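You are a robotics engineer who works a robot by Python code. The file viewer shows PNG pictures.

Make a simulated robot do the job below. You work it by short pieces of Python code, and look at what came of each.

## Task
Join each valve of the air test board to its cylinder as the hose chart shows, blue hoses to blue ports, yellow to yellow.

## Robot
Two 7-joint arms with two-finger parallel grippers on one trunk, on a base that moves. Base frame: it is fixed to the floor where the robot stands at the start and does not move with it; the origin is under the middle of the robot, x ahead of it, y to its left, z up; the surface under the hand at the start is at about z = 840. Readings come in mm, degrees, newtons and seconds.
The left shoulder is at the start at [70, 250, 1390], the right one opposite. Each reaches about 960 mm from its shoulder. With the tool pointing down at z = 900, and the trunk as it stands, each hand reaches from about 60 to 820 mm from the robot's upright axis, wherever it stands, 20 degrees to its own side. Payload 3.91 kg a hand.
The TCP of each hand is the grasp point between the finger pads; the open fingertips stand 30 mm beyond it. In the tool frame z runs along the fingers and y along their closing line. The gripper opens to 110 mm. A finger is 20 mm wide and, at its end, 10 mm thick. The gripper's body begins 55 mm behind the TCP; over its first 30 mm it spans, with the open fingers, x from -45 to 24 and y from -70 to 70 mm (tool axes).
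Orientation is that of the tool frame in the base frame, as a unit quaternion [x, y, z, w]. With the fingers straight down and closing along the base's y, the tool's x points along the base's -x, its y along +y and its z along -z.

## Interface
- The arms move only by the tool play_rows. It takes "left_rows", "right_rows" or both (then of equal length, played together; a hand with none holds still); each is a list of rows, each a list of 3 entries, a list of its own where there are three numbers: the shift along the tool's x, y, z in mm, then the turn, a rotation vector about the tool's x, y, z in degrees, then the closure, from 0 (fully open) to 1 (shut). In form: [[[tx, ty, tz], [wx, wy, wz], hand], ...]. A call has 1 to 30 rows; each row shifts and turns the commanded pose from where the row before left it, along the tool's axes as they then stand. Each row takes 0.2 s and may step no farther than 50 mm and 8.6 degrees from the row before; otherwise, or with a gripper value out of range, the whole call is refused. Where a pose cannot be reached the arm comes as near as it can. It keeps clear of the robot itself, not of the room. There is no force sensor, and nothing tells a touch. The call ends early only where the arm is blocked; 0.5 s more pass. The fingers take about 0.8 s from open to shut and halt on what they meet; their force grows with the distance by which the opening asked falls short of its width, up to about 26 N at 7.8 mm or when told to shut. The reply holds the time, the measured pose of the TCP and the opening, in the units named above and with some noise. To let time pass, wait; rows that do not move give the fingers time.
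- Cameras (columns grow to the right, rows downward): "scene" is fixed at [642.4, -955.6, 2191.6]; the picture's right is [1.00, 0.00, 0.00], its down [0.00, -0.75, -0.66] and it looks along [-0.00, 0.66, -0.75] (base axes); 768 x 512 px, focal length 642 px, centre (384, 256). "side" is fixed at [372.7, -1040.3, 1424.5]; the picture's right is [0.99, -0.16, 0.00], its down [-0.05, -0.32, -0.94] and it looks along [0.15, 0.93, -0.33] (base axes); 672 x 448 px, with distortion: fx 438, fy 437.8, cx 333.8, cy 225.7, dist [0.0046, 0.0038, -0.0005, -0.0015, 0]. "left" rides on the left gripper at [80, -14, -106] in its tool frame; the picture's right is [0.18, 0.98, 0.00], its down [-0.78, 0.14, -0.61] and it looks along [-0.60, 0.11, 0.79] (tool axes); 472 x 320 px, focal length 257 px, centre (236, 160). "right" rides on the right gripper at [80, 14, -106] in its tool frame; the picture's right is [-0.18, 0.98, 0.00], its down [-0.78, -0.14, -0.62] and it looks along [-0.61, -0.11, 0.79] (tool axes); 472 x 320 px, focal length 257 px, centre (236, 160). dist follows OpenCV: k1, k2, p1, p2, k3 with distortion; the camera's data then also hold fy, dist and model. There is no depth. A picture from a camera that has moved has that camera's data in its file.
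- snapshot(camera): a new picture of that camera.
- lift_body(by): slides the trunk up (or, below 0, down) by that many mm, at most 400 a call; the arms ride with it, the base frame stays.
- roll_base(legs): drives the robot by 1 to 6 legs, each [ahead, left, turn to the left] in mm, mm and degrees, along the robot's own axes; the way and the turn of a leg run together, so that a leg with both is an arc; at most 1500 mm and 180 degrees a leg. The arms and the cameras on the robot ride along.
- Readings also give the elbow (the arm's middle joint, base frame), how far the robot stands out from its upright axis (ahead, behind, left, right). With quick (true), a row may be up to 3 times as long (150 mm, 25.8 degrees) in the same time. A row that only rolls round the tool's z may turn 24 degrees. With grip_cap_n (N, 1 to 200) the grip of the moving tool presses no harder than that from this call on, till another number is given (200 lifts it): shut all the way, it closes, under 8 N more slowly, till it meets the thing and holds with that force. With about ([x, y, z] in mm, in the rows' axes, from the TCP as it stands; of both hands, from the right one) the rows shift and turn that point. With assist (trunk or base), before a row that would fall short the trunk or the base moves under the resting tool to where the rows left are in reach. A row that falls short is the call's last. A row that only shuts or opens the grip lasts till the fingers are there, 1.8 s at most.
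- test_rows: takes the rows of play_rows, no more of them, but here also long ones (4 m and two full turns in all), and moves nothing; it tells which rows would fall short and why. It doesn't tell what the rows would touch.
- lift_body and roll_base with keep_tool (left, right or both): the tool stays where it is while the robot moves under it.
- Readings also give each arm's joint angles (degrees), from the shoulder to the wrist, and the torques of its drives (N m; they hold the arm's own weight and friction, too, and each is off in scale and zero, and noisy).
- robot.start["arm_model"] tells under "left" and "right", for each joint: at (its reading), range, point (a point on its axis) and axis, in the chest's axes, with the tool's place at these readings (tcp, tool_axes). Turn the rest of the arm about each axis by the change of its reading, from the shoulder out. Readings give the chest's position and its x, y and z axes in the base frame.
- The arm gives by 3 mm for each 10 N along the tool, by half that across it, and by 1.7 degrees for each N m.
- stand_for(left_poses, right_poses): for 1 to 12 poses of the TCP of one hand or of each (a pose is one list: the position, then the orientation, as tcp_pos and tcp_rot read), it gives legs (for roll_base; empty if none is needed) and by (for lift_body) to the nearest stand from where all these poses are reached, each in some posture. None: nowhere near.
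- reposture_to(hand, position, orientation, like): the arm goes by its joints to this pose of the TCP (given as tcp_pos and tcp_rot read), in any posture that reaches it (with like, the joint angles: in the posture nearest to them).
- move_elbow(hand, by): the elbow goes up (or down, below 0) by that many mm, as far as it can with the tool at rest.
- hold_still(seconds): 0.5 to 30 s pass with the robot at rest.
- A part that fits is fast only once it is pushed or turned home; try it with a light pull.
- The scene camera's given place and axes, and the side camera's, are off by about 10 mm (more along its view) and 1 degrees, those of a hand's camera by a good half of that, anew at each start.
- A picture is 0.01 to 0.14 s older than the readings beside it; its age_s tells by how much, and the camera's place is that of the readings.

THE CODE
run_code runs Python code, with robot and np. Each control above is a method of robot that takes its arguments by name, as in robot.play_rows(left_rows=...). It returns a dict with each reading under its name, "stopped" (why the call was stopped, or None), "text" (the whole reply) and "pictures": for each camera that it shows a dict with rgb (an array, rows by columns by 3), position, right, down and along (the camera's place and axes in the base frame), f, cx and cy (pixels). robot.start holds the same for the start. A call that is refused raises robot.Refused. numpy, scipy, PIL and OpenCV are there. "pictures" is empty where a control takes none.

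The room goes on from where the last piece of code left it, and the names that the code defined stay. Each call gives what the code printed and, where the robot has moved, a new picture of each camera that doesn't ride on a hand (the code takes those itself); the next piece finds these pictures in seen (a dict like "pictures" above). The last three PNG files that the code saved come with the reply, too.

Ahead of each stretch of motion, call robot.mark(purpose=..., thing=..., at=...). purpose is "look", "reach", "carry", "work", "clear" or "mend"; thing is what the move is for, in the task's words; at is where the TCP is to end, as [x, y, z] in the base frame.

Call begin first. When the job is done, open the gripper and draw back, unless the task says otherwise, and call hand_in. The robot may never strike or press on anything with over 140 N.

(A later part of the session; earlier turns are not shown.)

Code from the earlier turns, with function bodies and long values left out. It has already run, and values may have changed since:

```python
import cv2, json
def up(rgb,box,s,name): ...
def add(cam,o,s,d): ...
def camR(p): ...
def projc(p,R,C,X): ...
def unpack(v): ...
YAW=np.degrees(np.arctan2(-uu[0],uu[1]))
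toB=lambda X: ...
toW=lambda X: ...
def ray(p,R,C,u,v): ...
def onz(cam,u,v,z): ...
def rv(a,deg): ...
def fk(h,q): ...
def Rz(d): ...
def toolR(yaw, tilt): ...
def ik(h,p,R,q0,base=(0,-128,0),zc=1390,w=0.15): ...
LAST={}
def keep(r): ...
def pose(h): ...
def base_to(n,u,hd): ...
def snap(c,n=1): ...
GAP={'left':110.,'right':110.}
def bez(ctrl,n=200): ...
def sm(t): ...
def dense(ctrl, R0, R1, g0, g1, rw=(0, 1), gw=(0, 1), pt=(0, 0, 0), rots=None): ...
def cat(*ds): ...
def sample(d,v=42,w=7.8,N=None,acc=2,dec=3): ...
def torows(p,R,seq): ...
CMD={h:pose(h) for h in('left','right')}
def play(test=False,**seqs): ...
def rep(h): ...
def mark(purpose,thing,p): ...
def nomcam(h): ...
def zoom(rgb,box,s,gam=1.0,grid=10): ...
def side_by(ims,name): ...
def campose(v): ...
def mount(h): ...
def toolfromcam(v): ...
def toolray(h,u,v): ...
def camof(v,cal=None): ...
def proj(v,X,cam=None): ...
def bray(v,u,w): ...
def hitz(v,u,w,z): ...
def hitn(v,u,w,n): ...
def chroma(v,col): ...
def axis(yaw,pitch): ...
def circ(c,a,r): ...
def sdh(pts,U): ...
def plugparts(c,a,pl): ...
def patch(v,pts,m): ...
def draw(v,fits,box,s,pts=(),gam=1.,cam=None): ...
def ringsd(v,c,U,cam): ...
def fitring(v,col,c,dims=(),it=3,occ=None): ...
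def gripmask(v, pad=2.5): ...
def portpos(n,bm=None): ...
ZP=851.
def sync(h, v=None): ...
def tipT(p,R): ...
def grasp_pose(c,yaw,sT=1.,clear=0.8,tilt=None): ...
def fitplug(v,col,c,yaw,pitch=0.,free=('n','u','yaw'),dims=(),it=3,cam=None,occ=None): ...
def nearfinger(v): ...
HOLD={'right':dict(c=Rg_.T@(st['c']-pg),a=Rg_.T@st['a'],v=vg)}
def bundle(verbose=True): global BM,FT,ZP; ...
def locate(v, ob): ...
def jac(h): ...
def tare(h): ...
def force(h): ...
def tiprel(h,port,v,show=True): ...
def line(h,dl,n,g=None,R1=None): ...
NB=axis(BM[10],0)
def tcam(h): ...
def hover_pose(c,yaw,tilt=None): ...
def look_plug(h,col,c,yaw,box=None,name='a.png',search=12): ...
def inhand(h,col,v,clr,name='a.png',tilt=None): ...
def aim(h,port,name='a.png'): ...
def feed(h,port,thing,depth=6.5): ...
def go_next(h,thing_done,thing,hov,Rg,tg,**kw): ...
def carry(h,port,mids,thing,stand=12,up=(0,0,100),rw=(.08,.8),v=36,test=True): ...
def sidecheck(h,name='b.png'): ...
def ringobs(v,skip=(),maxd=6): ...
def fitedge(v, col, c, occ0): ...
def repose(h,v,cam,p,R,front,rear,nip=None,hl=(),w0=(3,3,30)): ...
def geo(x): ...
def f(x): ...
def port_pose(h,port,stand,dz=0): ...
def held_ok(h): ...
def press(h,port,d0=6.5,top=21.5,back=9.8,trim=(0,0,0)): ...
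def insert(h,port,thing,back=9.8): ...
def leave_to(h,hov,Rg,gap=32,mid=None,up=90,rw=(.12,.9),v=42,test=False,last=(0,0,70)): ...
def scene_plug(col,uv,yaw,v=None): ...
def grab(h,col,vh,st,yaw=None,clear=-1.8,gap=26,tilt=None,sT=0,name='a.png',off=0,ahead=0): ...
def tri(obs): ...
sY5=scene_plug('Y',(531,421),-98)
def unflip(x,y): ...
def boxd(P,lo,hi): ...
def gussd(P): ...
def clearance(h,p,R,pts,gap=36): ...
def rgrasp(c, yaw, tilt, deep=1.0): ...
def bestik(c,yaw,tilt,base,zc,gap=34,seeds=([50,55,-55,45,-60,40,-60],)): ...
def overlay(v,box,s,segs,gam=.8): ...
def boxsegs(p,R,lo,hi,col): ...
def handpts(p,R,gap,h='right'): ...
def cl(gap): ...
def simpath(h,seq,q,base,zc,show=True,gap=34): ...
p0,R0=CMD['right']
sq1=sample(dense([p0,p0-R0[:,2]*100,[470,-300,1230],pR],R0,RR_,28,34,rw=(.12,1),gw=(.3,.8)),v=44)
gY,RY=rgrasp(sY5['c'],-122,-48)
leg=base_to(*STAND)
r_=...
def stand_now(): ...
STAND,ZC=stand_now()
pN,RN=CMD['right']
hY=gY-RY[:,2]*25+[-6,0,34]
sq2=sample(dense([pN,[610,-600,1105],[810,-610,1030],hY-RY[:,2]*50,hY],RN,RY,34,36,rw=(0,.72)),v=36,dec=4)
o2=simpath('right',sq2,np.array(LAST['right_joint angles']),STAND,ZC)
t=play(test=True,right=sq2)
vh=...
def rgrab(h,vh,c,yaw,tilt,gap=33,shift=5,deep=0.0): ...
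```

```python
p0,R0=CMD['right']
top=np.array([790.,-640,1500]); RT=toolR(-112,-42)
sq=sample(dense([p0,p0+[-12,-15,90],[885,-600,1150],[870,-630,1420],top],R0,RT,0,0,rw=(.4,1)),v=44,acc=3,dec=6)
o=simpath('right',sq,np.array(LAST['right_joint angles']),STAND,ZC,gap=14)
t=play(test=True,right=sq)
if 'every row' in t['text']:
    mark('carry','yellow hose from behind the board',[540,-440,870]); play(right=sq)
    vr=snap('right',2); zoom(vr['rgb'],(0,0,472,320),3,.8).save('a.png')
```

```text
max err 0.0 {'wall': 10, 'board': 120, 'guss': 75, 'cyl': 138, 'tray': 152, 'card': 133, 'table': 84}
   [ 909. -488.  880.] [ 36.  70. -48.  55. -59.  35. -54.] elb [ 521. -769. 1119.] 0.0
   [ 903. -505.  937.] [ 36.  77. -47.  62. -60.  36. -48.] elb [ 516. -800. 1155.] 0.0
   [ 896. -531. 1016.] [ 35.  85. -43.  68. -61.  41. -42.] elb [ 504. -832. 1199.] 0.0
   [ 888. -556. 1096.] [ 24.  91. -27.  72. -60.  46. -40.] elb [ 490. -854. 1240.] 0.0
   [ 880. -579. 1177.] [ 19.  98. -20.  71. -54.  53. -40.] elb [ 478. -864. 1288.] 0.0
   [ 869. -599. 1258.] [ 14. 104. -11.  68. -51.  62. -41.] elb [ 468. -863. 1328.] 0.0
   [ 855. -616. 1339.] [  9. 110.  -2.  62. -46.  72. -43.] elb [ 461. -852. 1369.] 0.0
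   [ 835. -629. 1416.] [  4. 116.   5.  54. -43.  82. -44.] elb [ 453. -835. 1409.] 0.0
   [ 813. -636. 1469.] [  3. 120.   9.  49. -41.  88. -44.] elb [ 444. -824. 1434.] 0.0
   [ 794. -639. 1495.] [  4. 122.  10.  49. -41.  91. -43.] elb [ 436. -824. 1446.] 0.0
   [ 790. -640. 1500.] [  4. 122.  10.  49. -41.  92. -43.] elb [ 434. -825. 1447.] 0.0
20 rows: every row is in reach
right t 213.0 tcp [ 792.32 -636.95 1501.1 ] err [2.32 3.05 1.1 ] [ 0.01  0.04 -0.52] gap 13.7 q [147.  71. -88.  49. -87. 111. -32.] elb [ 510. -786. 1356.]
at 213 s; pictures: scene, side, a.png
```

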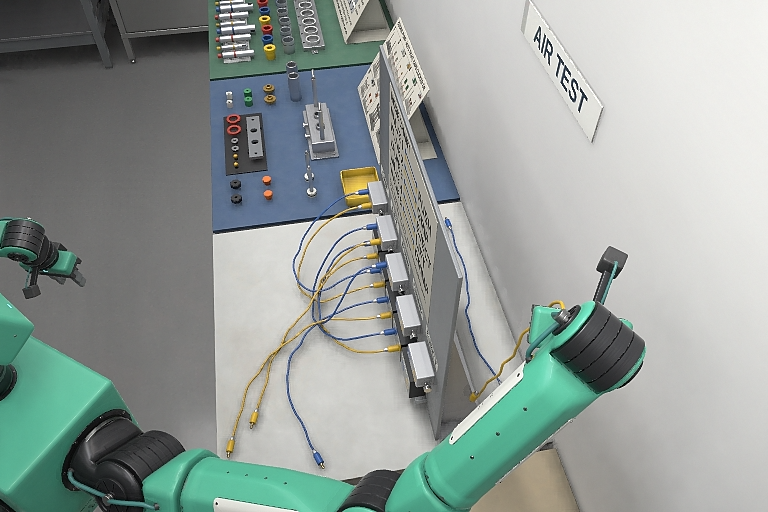

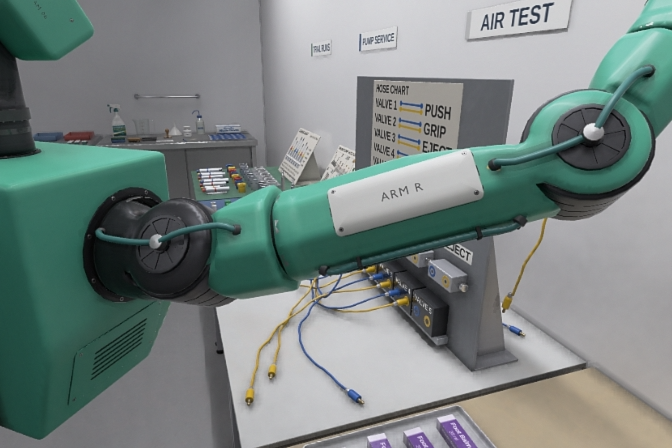

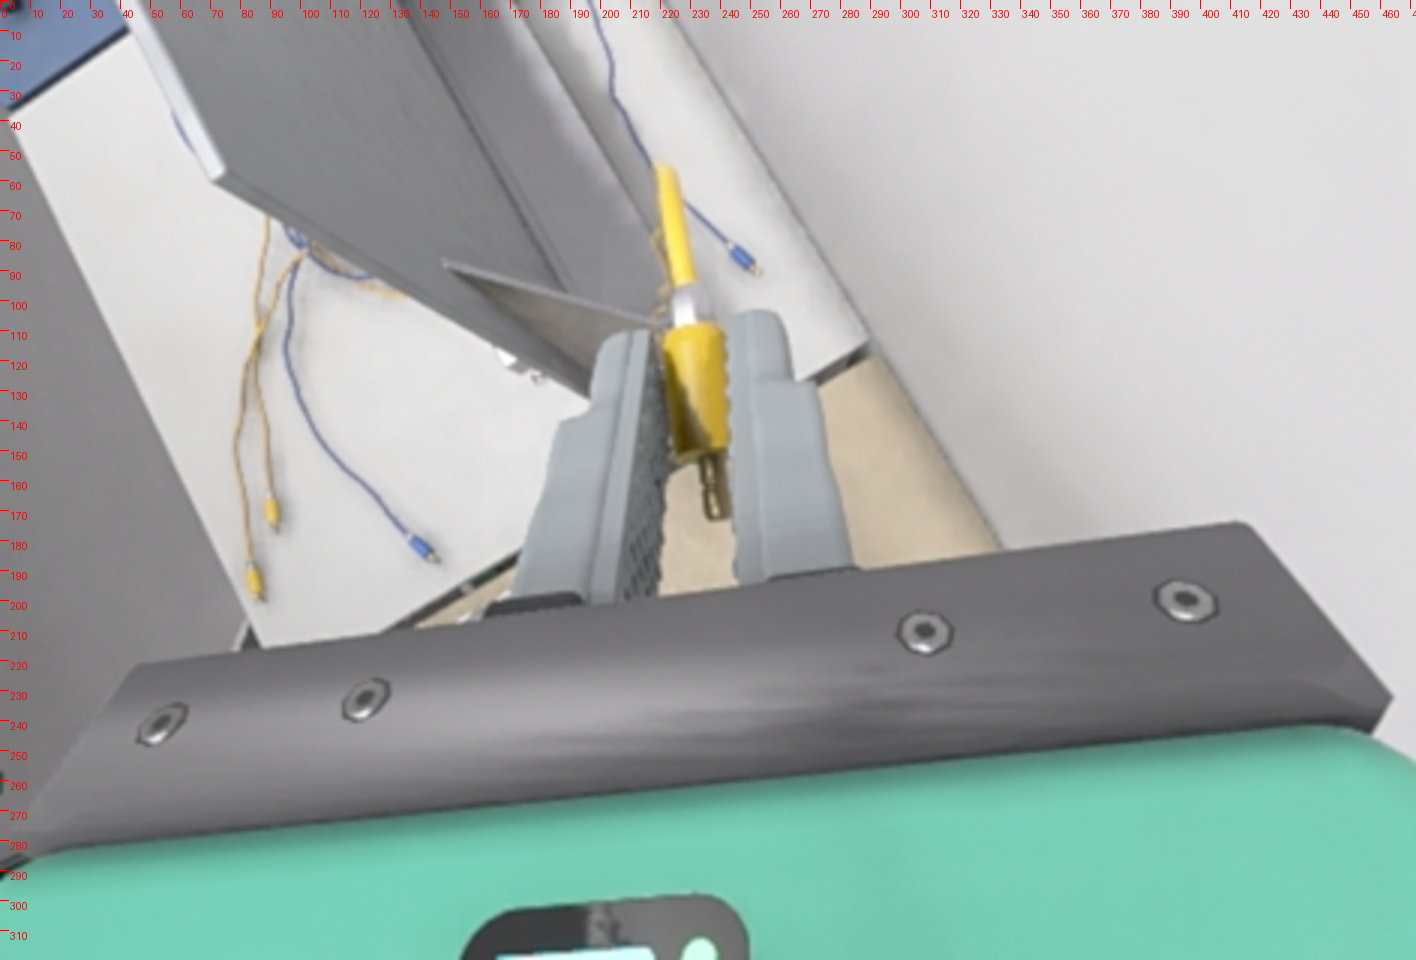

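```python
def blob(v,col,box,thr=45):
    ch=chroma(v,col); m=(ch>thr).astype(np.uint8); dt=cv2.distanceTransform(m,cv2.DIST_L2,3)
    sub=cv2.GaussianBlur(dt,(0,0),1.2)[box[1]:box[3],box[0]:box[2]]; y,x=np.unravel_index(np.argmax(sub),sub.shape); return (box[0]+x+.5,box[1]+y+.5)
for i in range(4):
    a_=snap('scene'); b_=snap('side'); u1=blob(a_,'Y',(440,360,560,470)); u2=blob(b_,'Y',(470,260,620,360)); print(u1,u2,tri([(a_,u1),(b_,u2)]).round())
side_by([zoom(a_['rgb'],(420,280,580,460),5,.8),zoom(b_['rgb'],(450,200,610,380),5,.8)],'a.png')
```

```text
(np.float64(479.5), np.float64(400.5)) (np.float64(520.5), np.float64(314.5)) [ 797. -463.  957.]
(np.float64(440.5), np.float64(360.5)) (np.float64(590.5), np.float64(343.5)) [ 742. -540. 1056.]
(np.float64(541.5), np.float64(463.5)) (np.float64(590.5), np.float64(331.5)) [ 859. -606.  977.]
(np.float64(440.5), np.float64(360.5)) (np.float64(542.5), np.float64(313.5)) [ 752. -468. 1026.]
at 218 s; pictures: a.png
```

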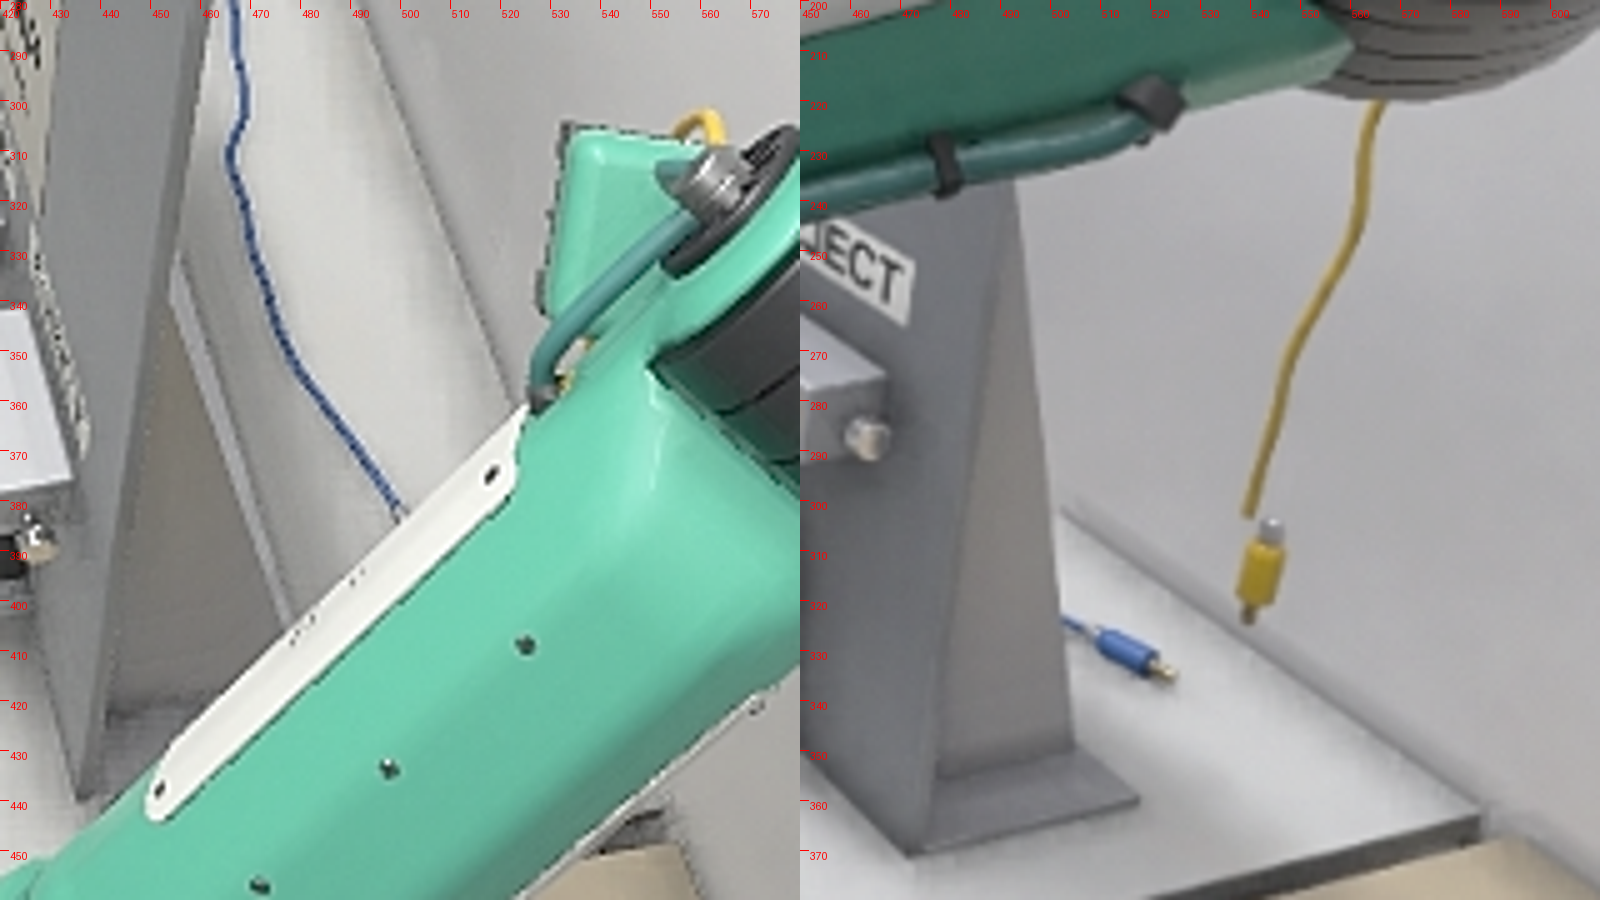

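```python
p0,R0=CMD['right']
pA=np.array([320.,30,1450]); RA=toolR(-92,-55)
sq=sample(dense([p0,[600,-680,1490],[440,-560,1480],[335,-250,1470],pA],R0,RA,0,0,rw=(0,.7)),v=48,acc=6,dec=7)
o=simpath('right',sq,np.array(LAST['right_joint angles']),STAND,ZC,gap=14)
t=play(test=True,right=sq)
X_=np.array([s_[0]+s_[1]@[0,0,28]-axis(np.degrees(np.arctan2(-s_[1][1,0],-s_[1][0,0])),0)*45 for s_ in sq]); print(X_[::2,:2].round().tolist())
```

```text
max err 0.1 {'wall': 126, 'board': 128, 'guss': 155, 'cyl': 326, 'tray': 313, 'card': 225, 'table': 330}
   [ 783. -641. 1500.] [143.  72. -80.  51. -89. 113. -32.] elb [ 512. -788. 1346.] 0.0
   [ 719. -646. 1496.] [149.  80. -84.  67. -82. 115. -22.] elb [ 501. -824. 1313.] 0.0
   [ 601. -613. 1489.] [137.  86. -67.  91. -71. 115.  -2.] elb [ 495. -844. 1273.] 0.1
   [ 498. -522. 1482.] [124.  83. -53. 109. -63. 104.  14.] elb [ 505. -828. 1278.] 0.0
   [ 425. -404. 1475.] [125.  73. -60. 117. -66.  90.  26.] elb [ 528. -772. 1318.] 0.0
   [ 375. -275. 1468.] [123.  58. -66. 117. -77.  78.  34.] elb [ 543. -676. 1365.] 0.0
   [ 341. -141. 1461.] [121.  41. -73. 107. -88.  72.  39.] elb [ 531. -562. 1401.] 0.0
   [ 325.  -31. 1454.] [119.  27. -78.  93. -93.  67.  37.] elb [ 500. -474. 1414.] 0.0
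   [ 320.   24. 1450.] [118.  21. -80.  84. -94.  65.  35.] elb [ 478. -432. 1417.] 0.0
   [ 320.   30. 1450.] [118.  20. -80.  83. -94.  64.  34.] elb [ 475. -428. 1417.] 0.0
26 rows: every row is in reach
[[807.0, -582.0], [771.0, -586.0], [706.0, -582.0], [620.0, -551.0], [544.0, -492.0], [482.0, -419.0], [433.0, -337.0], [394.0, -251.0], [364.0, -163.0], [343.0, -73.0], [331.0, 6.0], [325.0, 61.0], [323.0, 92.0]]
at 222 s; pictures: scene, side
```

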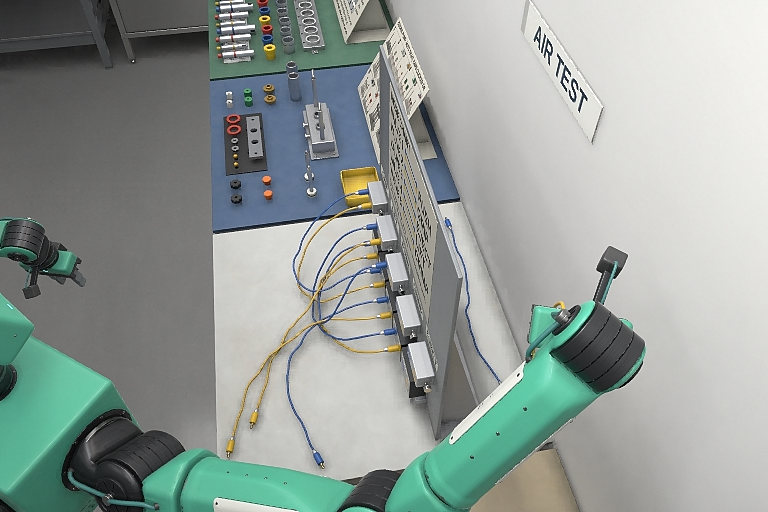

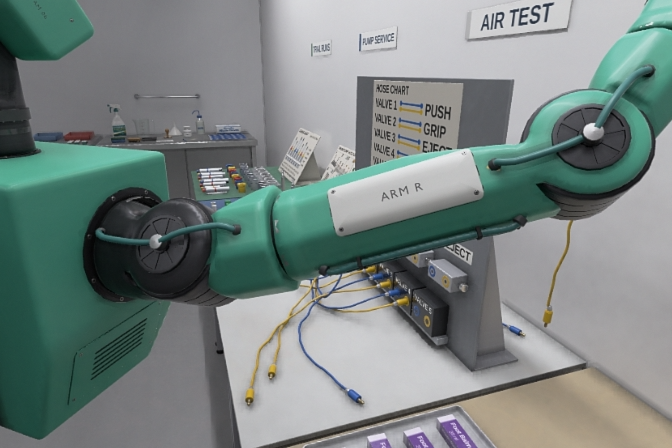

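```python
sq=sample(dense([p0,[610,-690,1465],[440,-570,1465],[335,-250,1465],pA],R0,RA,0,0,rw=(0,.45)),v=48,acc=6,dec=7)
o=simpath('right',sq,np.array(LAST['right_joint angles']),STAND,ZC,gap=14,show=False); print(max(x[0][5] for x in o))
t=play(test=True,right=sq)
if 'every row' in t['text']:
    mark('carry','yellow hose from behind the board',[490,-395,870]); play(right=sq)
    a_=snap('scene'); b_=snap('side'); side_by([zoom(a_['rgb'],(160,60,420,400),3,.8),zoom(b_['rgb'],(170,20,430,360),3,.8)],'a.png')
```

```text
114.99999999999997
26 rows: every row is in reach
right t 231.2 tcp [ 325.5    32.63 1449.9 ] err [ 5.5   2.63 -0.1 ] [-0.05  0.34 -0.13] gap 13.7 q [128.  20. -94.  82. -82.  55.  33.] elb [ 455. -456. 1464.]
at 232 s; pictures: scene, side, a.png
```

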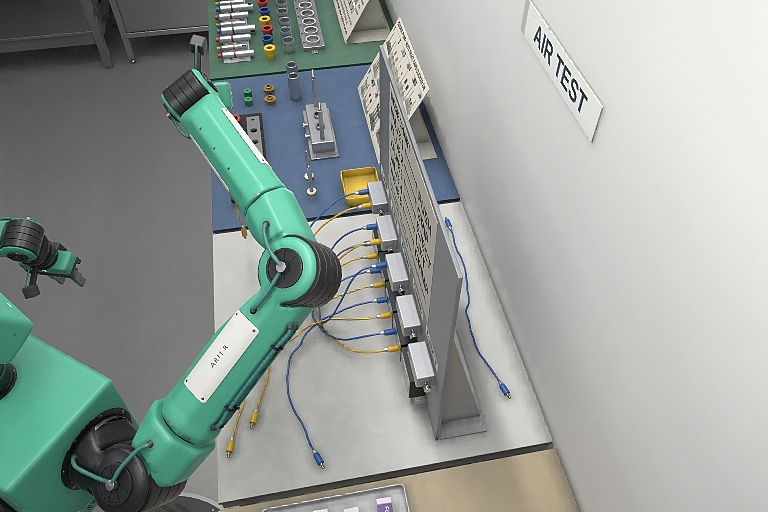

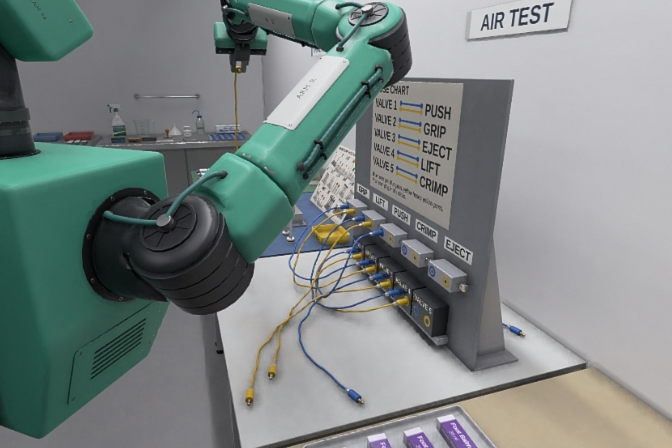

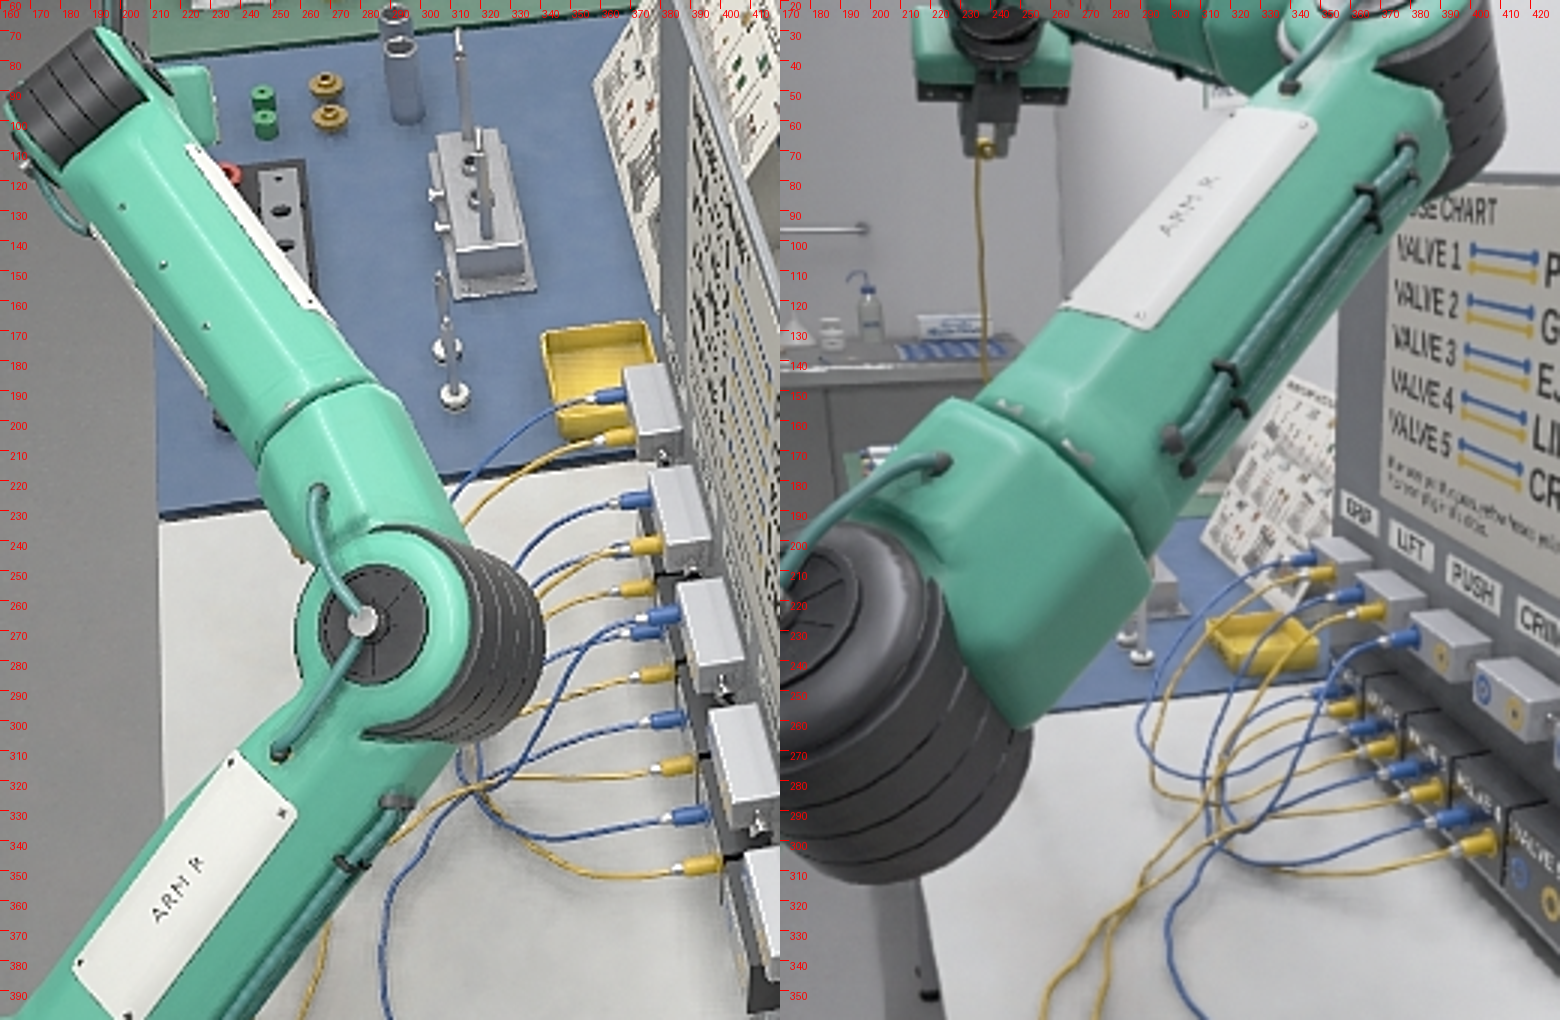

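```python
def laypath(cS,yawS,mids,v=40):
    p0,R0=CMD['right']; gS,RS=rgrasp(np.array(cS,float)-axis(yawS,0)*5,yawS,-48,1.2)
    return sample(dense([p0]+[np.array(m,float) for m in mids]+[gS+[-8,20,55],gS],R0,RS,0,0,rw=(.2,.9)),v=v,acc=2,dec=5),gS,RS
cS=np.array([505.,-405,ZP])
sq,gS,RS=laypath(cS,-68,[[318,0,1330],[300,-200,1170],[430,-340,1010]])
o=simpath('right',sq,np.array(LAST['right_joint angles']),STAND,ZC,gap=14)
t=play(test=True,right=sq)
if 'every row' in t['text'] and max(x[0][3] for x in o)<141:
    mark('carry','yellow hose from behind the board',gS); play(right=sq)
    vr=snap('right',3); zoom(vr['rgb'],(0,0,472,260),3,.8).save('a.png')
    ps_=snap('scene',3); zoom(ps_['rgb'],(190,200,450,512),4,.8).save('b.png')
```

```text
max err 0.0 {'wall': 322, 'board': 97, 'guss': 124, 'cyl': 71, 'tray': 37, 'card': 175, 'table': 74}
   [ 320.   25. 1435.] [117.  21. -80.  86. -95.  64.  36.] elb [ 482. -432. 1409.] 0.0
   [ 320.  -31. 1343.] [ 110.   31.  -81.  105. -105.   62.   46.] elb [ 526. -477. 1360.] 0.0
   [ 331. -106. 1254.] [ 100.   43.  -79.  122. -112.   61.   48.] elb [ 561. -543. 1291.] 0.0
   [ 355. -184. 1171.] [  82.   57.  -71.  133. -113.   57.   36.] elb [ 570. -636. 1206.] 0.0
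   [ 391. -259. 1089.] [  55.   71.  -56.  136. -107.   48.   12.] elb [ 539. -751. 1158.] 0.0
   [ 436. -329. 1008.] [ 30.  84. -46. 131. -89.  35. -21.] elb [ 503. -831. 1189.] 0.0
   [ 487. -390.  927.] [ 16.  89. -46. 120. -61.  28. -61.] elb [ 492. -851. 1216.] 0.0
   [ 510. -419.  876.] [ 12.  88. -49. 113. -49.  27. -80.] elb [ 491. -851. 1206.] 0.0
   [ 511. -421.  869.] [ 11.  87. -49. 112. -48.  27. -81.] elb [ 491. -851. 1203.] 0.0
23 rows: every row is in reach
right t 240.2 tcp [ 514.58 -421.03  870.8 ] err [3.1  0.01 1.59] [-0.11  0.33 -0.31] gap 13.7 q [  90.   88. -129.  113.  -41.   25.  -85.] elb [ 501. -844. 1219.]
at 240 s; pictures: scene, side, a.png, b.png
```

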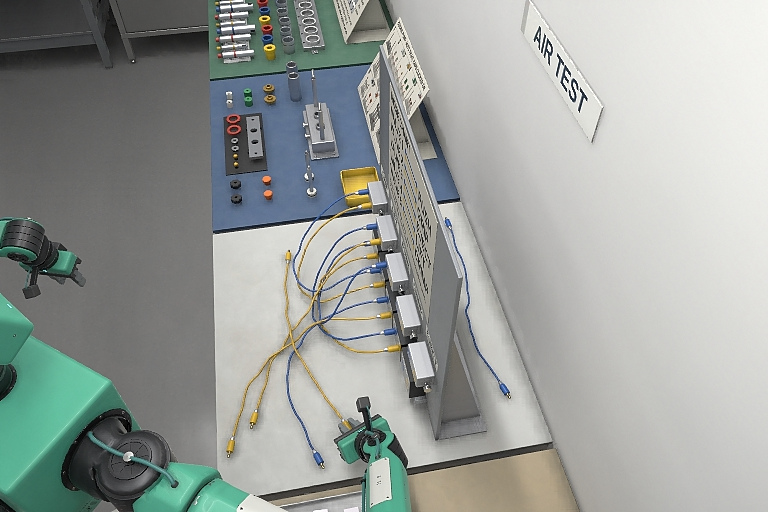

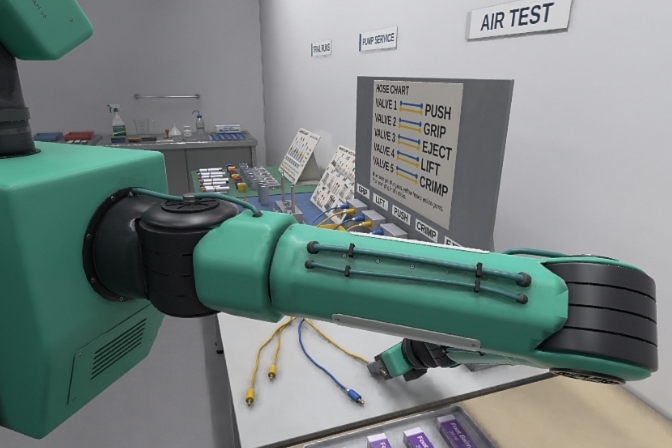

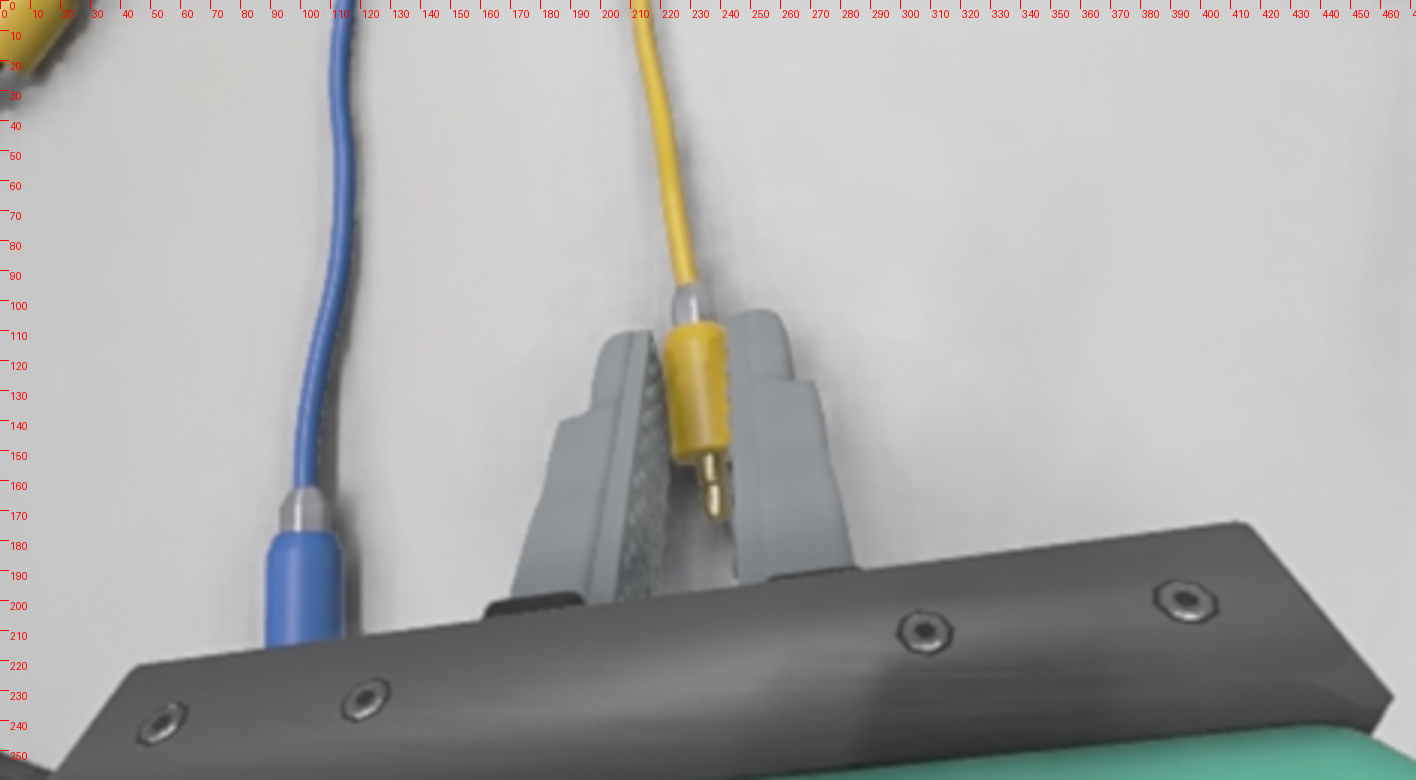

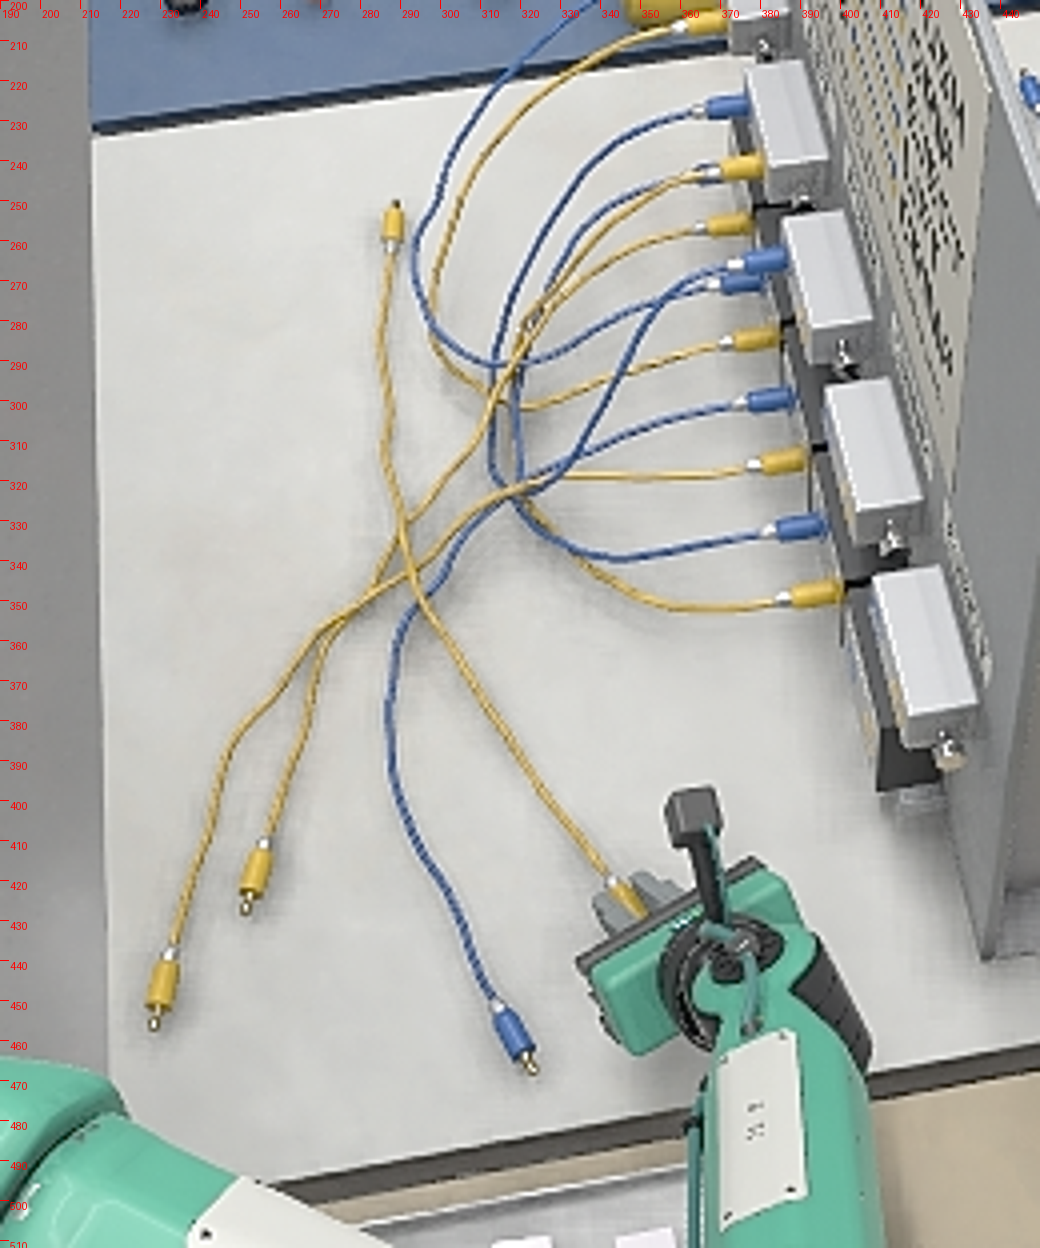

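```python
def tipover(thing,col,yawS):
    p0,R0=CMD['right']; pm,Rm=pose('right'); c=pm+Rm@[0,0,30]+axis(yawS,0)*5; c[2]=ZP
    hov,Rg,tg=hover_pose(c,yawS); hov=hov-[0,0,8]
    T0=p0+R0@[0,0,30]; T1=hov+Rg@[0,0,30]
    sq=sample(dense([T0,T0+[0,0,30],T1+[0,0,2],T1],R0,Rg,30,32,rw=(.12,1),pt=(0,0,30)),v=30,w=8.2,acc=1,dec=2)
    t=play(test=True,right=sq)
    if 'every row' not in t['text']: raise RuntimeError('reach')
    mark('reach',thing,tg); play(right=[(p0,R0,30)]+sq)
    return look_plug('right',col,c,yawS)
vh,st=tipover('yellow hose for valve 5, forward grip','Y',-68)
```

```text
11 rows: every row is in reach
right t 244.0 tcp [ 500.9  -382.24  908.8 ] err [ 0.7   3.2  -0.95] [-0.05  0.17 -0.35] gap 31.9 q [  96.   53. -122.  114.  -98.   92.    0.] elb [ 571. -618. 1244.]
plug [ 505.68 -404.63  847.62] -67.4 0.12
at 244 s; pictures: scene, side, a.png
```

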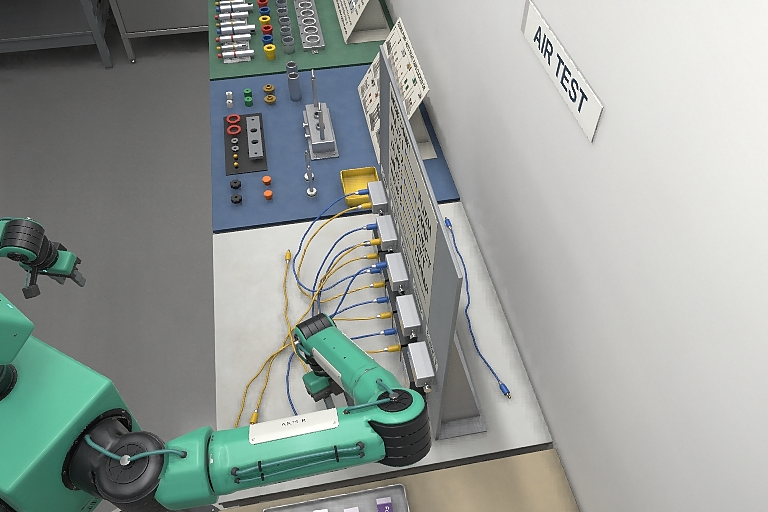

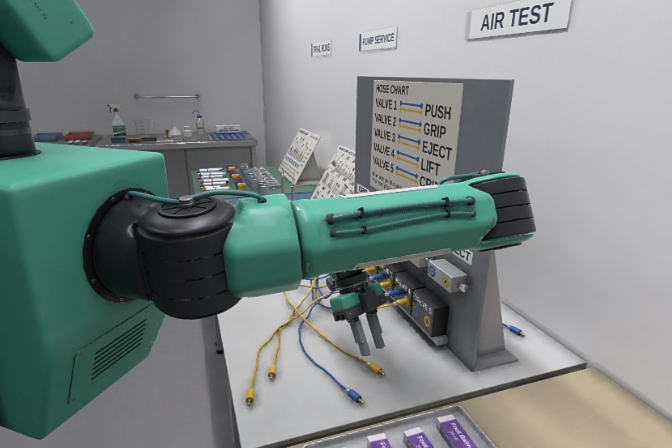

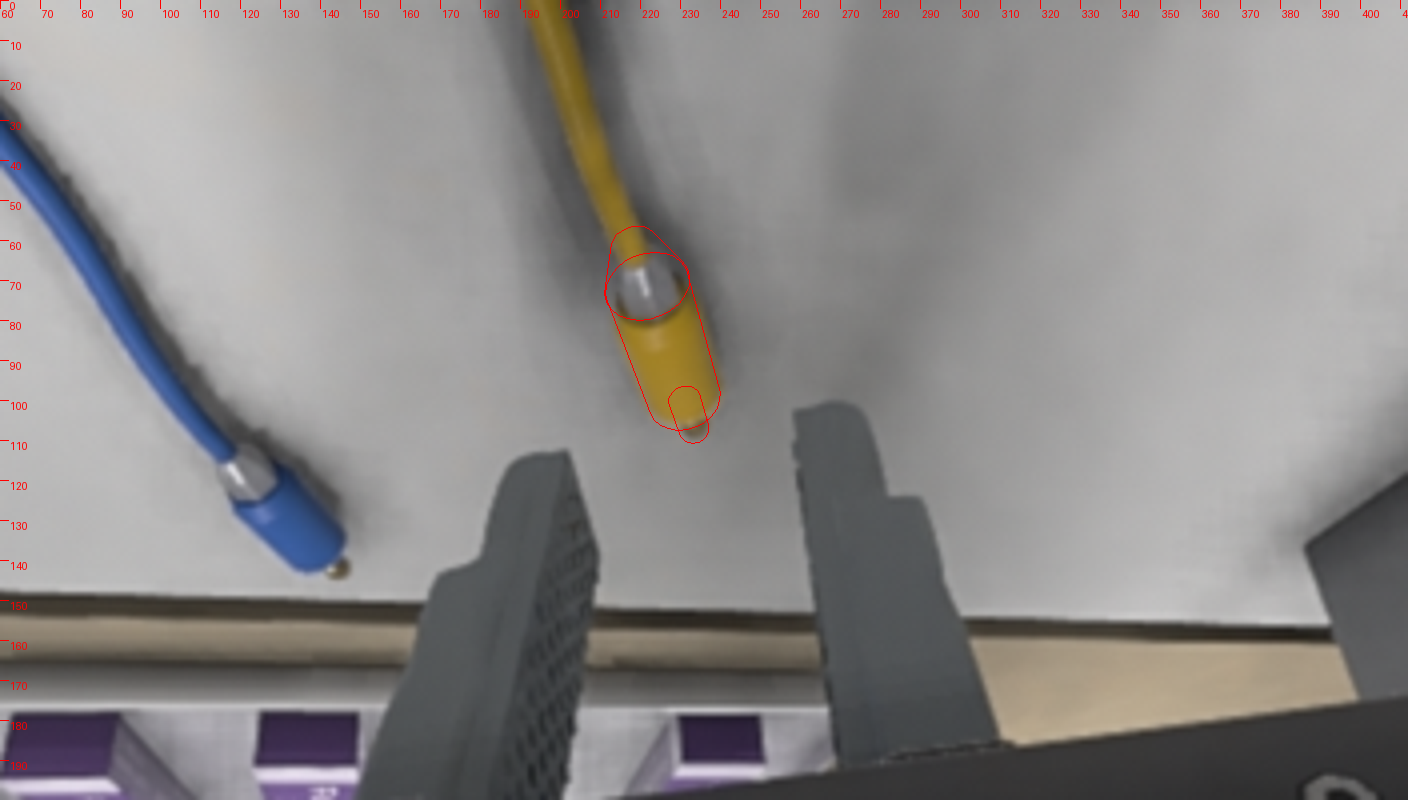

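```python
v=grab('right','Y',vh,st,sT=.5); print(held_ok('right'))
tp,Rp=port_pose('right','V5y',0); q_,e_,pts_=ik('right',tp+NB*20,Rp,np.array(LAST['right_joint angles']),STAND,ZC); print(q_.round(),pts_[[3,5]].round(),clearance('right',tp+NB*12,Rp,pts_,14))
```

```text
right t 245.8 tcp [ 502.42 -393.62  871.1 ] err [ 1.59 -0.99  0.95] [ 0.16 -0.14  0.09] gap 13.6 q [  92.   53. -124.  112. -103.   88.    1.] elb [ 572. -611. 1230.]
force [-0.25  0.51 -3.67] [-1.66  0.76 -0.48  0.55  0.   -0.49 -0.02] corner over table -0.85
in hand [-0.48  0.13 27.  ] yaw off -0.6 rms 0.12
True
[  75.   67.  -94.  109. -130.   79.  -79.] [[ 557. -709. 1187.]
 [ 549. -351. 1090.]] {'wall': 300.23828765460814, 'board': 47.23828765460814, 'guss': 85.87844347888809, 'cyl': 15.739051724789647, 'tray': 166.35032869407033, 'card': 205.8047607611125, 'table': 111.79442754136619}
at 246 s; pictures: scene, side, a.png
```

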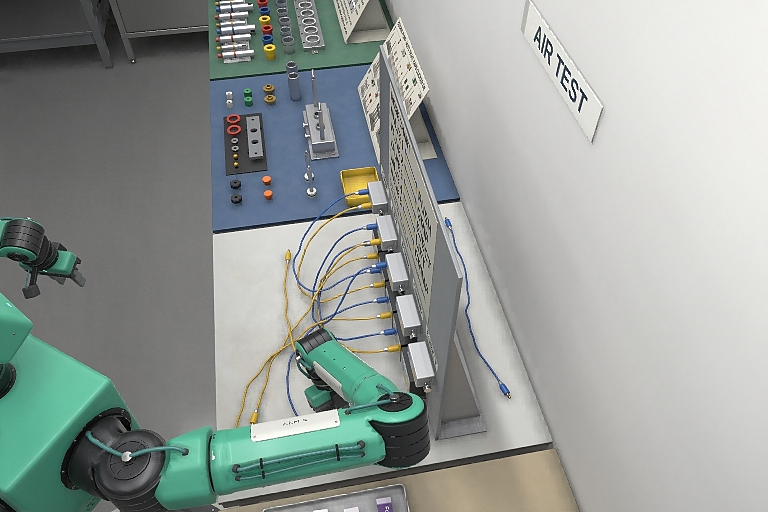

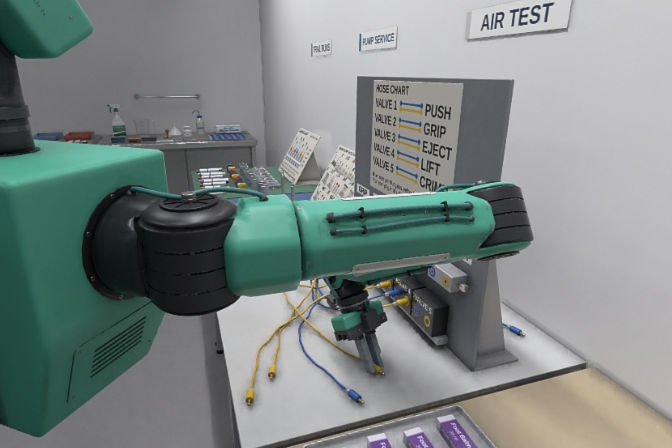

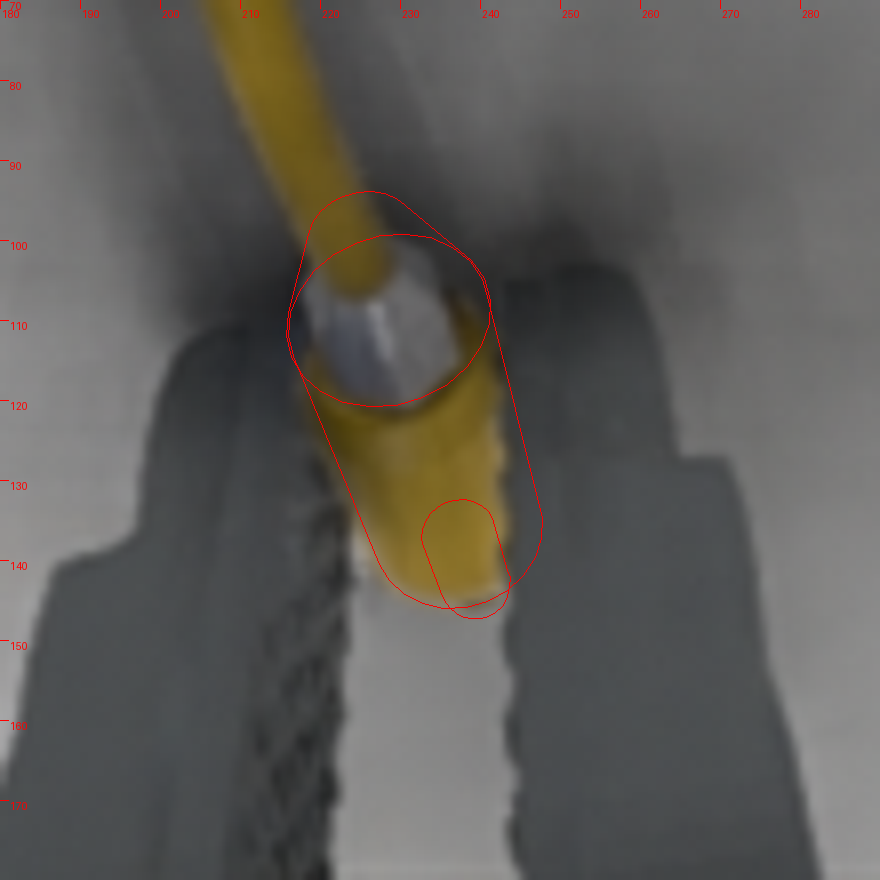

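```python
HOLD['right']['c']=np.array([-1.4,0,28.4])
v=carry('right','V5y',[[505,-365,935]],'yellow hose to valve 5',up=(-5,8,45),v=28,rw=(.05,.8))
sidecheck('right')
ps_=snap('scene',3); sd_=snap('side',3); side_by([zoom(ps_['rgb'],(210,200,430,490),4,.8),zoom(sd_['rgb'],(230,190,450,420),4,.8)],'c.png')
```

```text
13 rows: every row is in reach
right t 248.8 tcp [ 607.06 -351.08  922.2 ] err [ 2.76  0.75 -0.82] [ 0.05 -0.16 -0.14] gap 13.6 q [  99.   63. -123.  114. -126.   74.  -67.] elb [ 566. -685. 1246.]
tip-port [-11.49   0.44  -0.31] axis [ 1.   -0.01  0.  ] rings 2 0.65 [ 0.27 -1.13 -0.35]
at 249 s; pictures: scene, side, a.png, b.png, c.png
```

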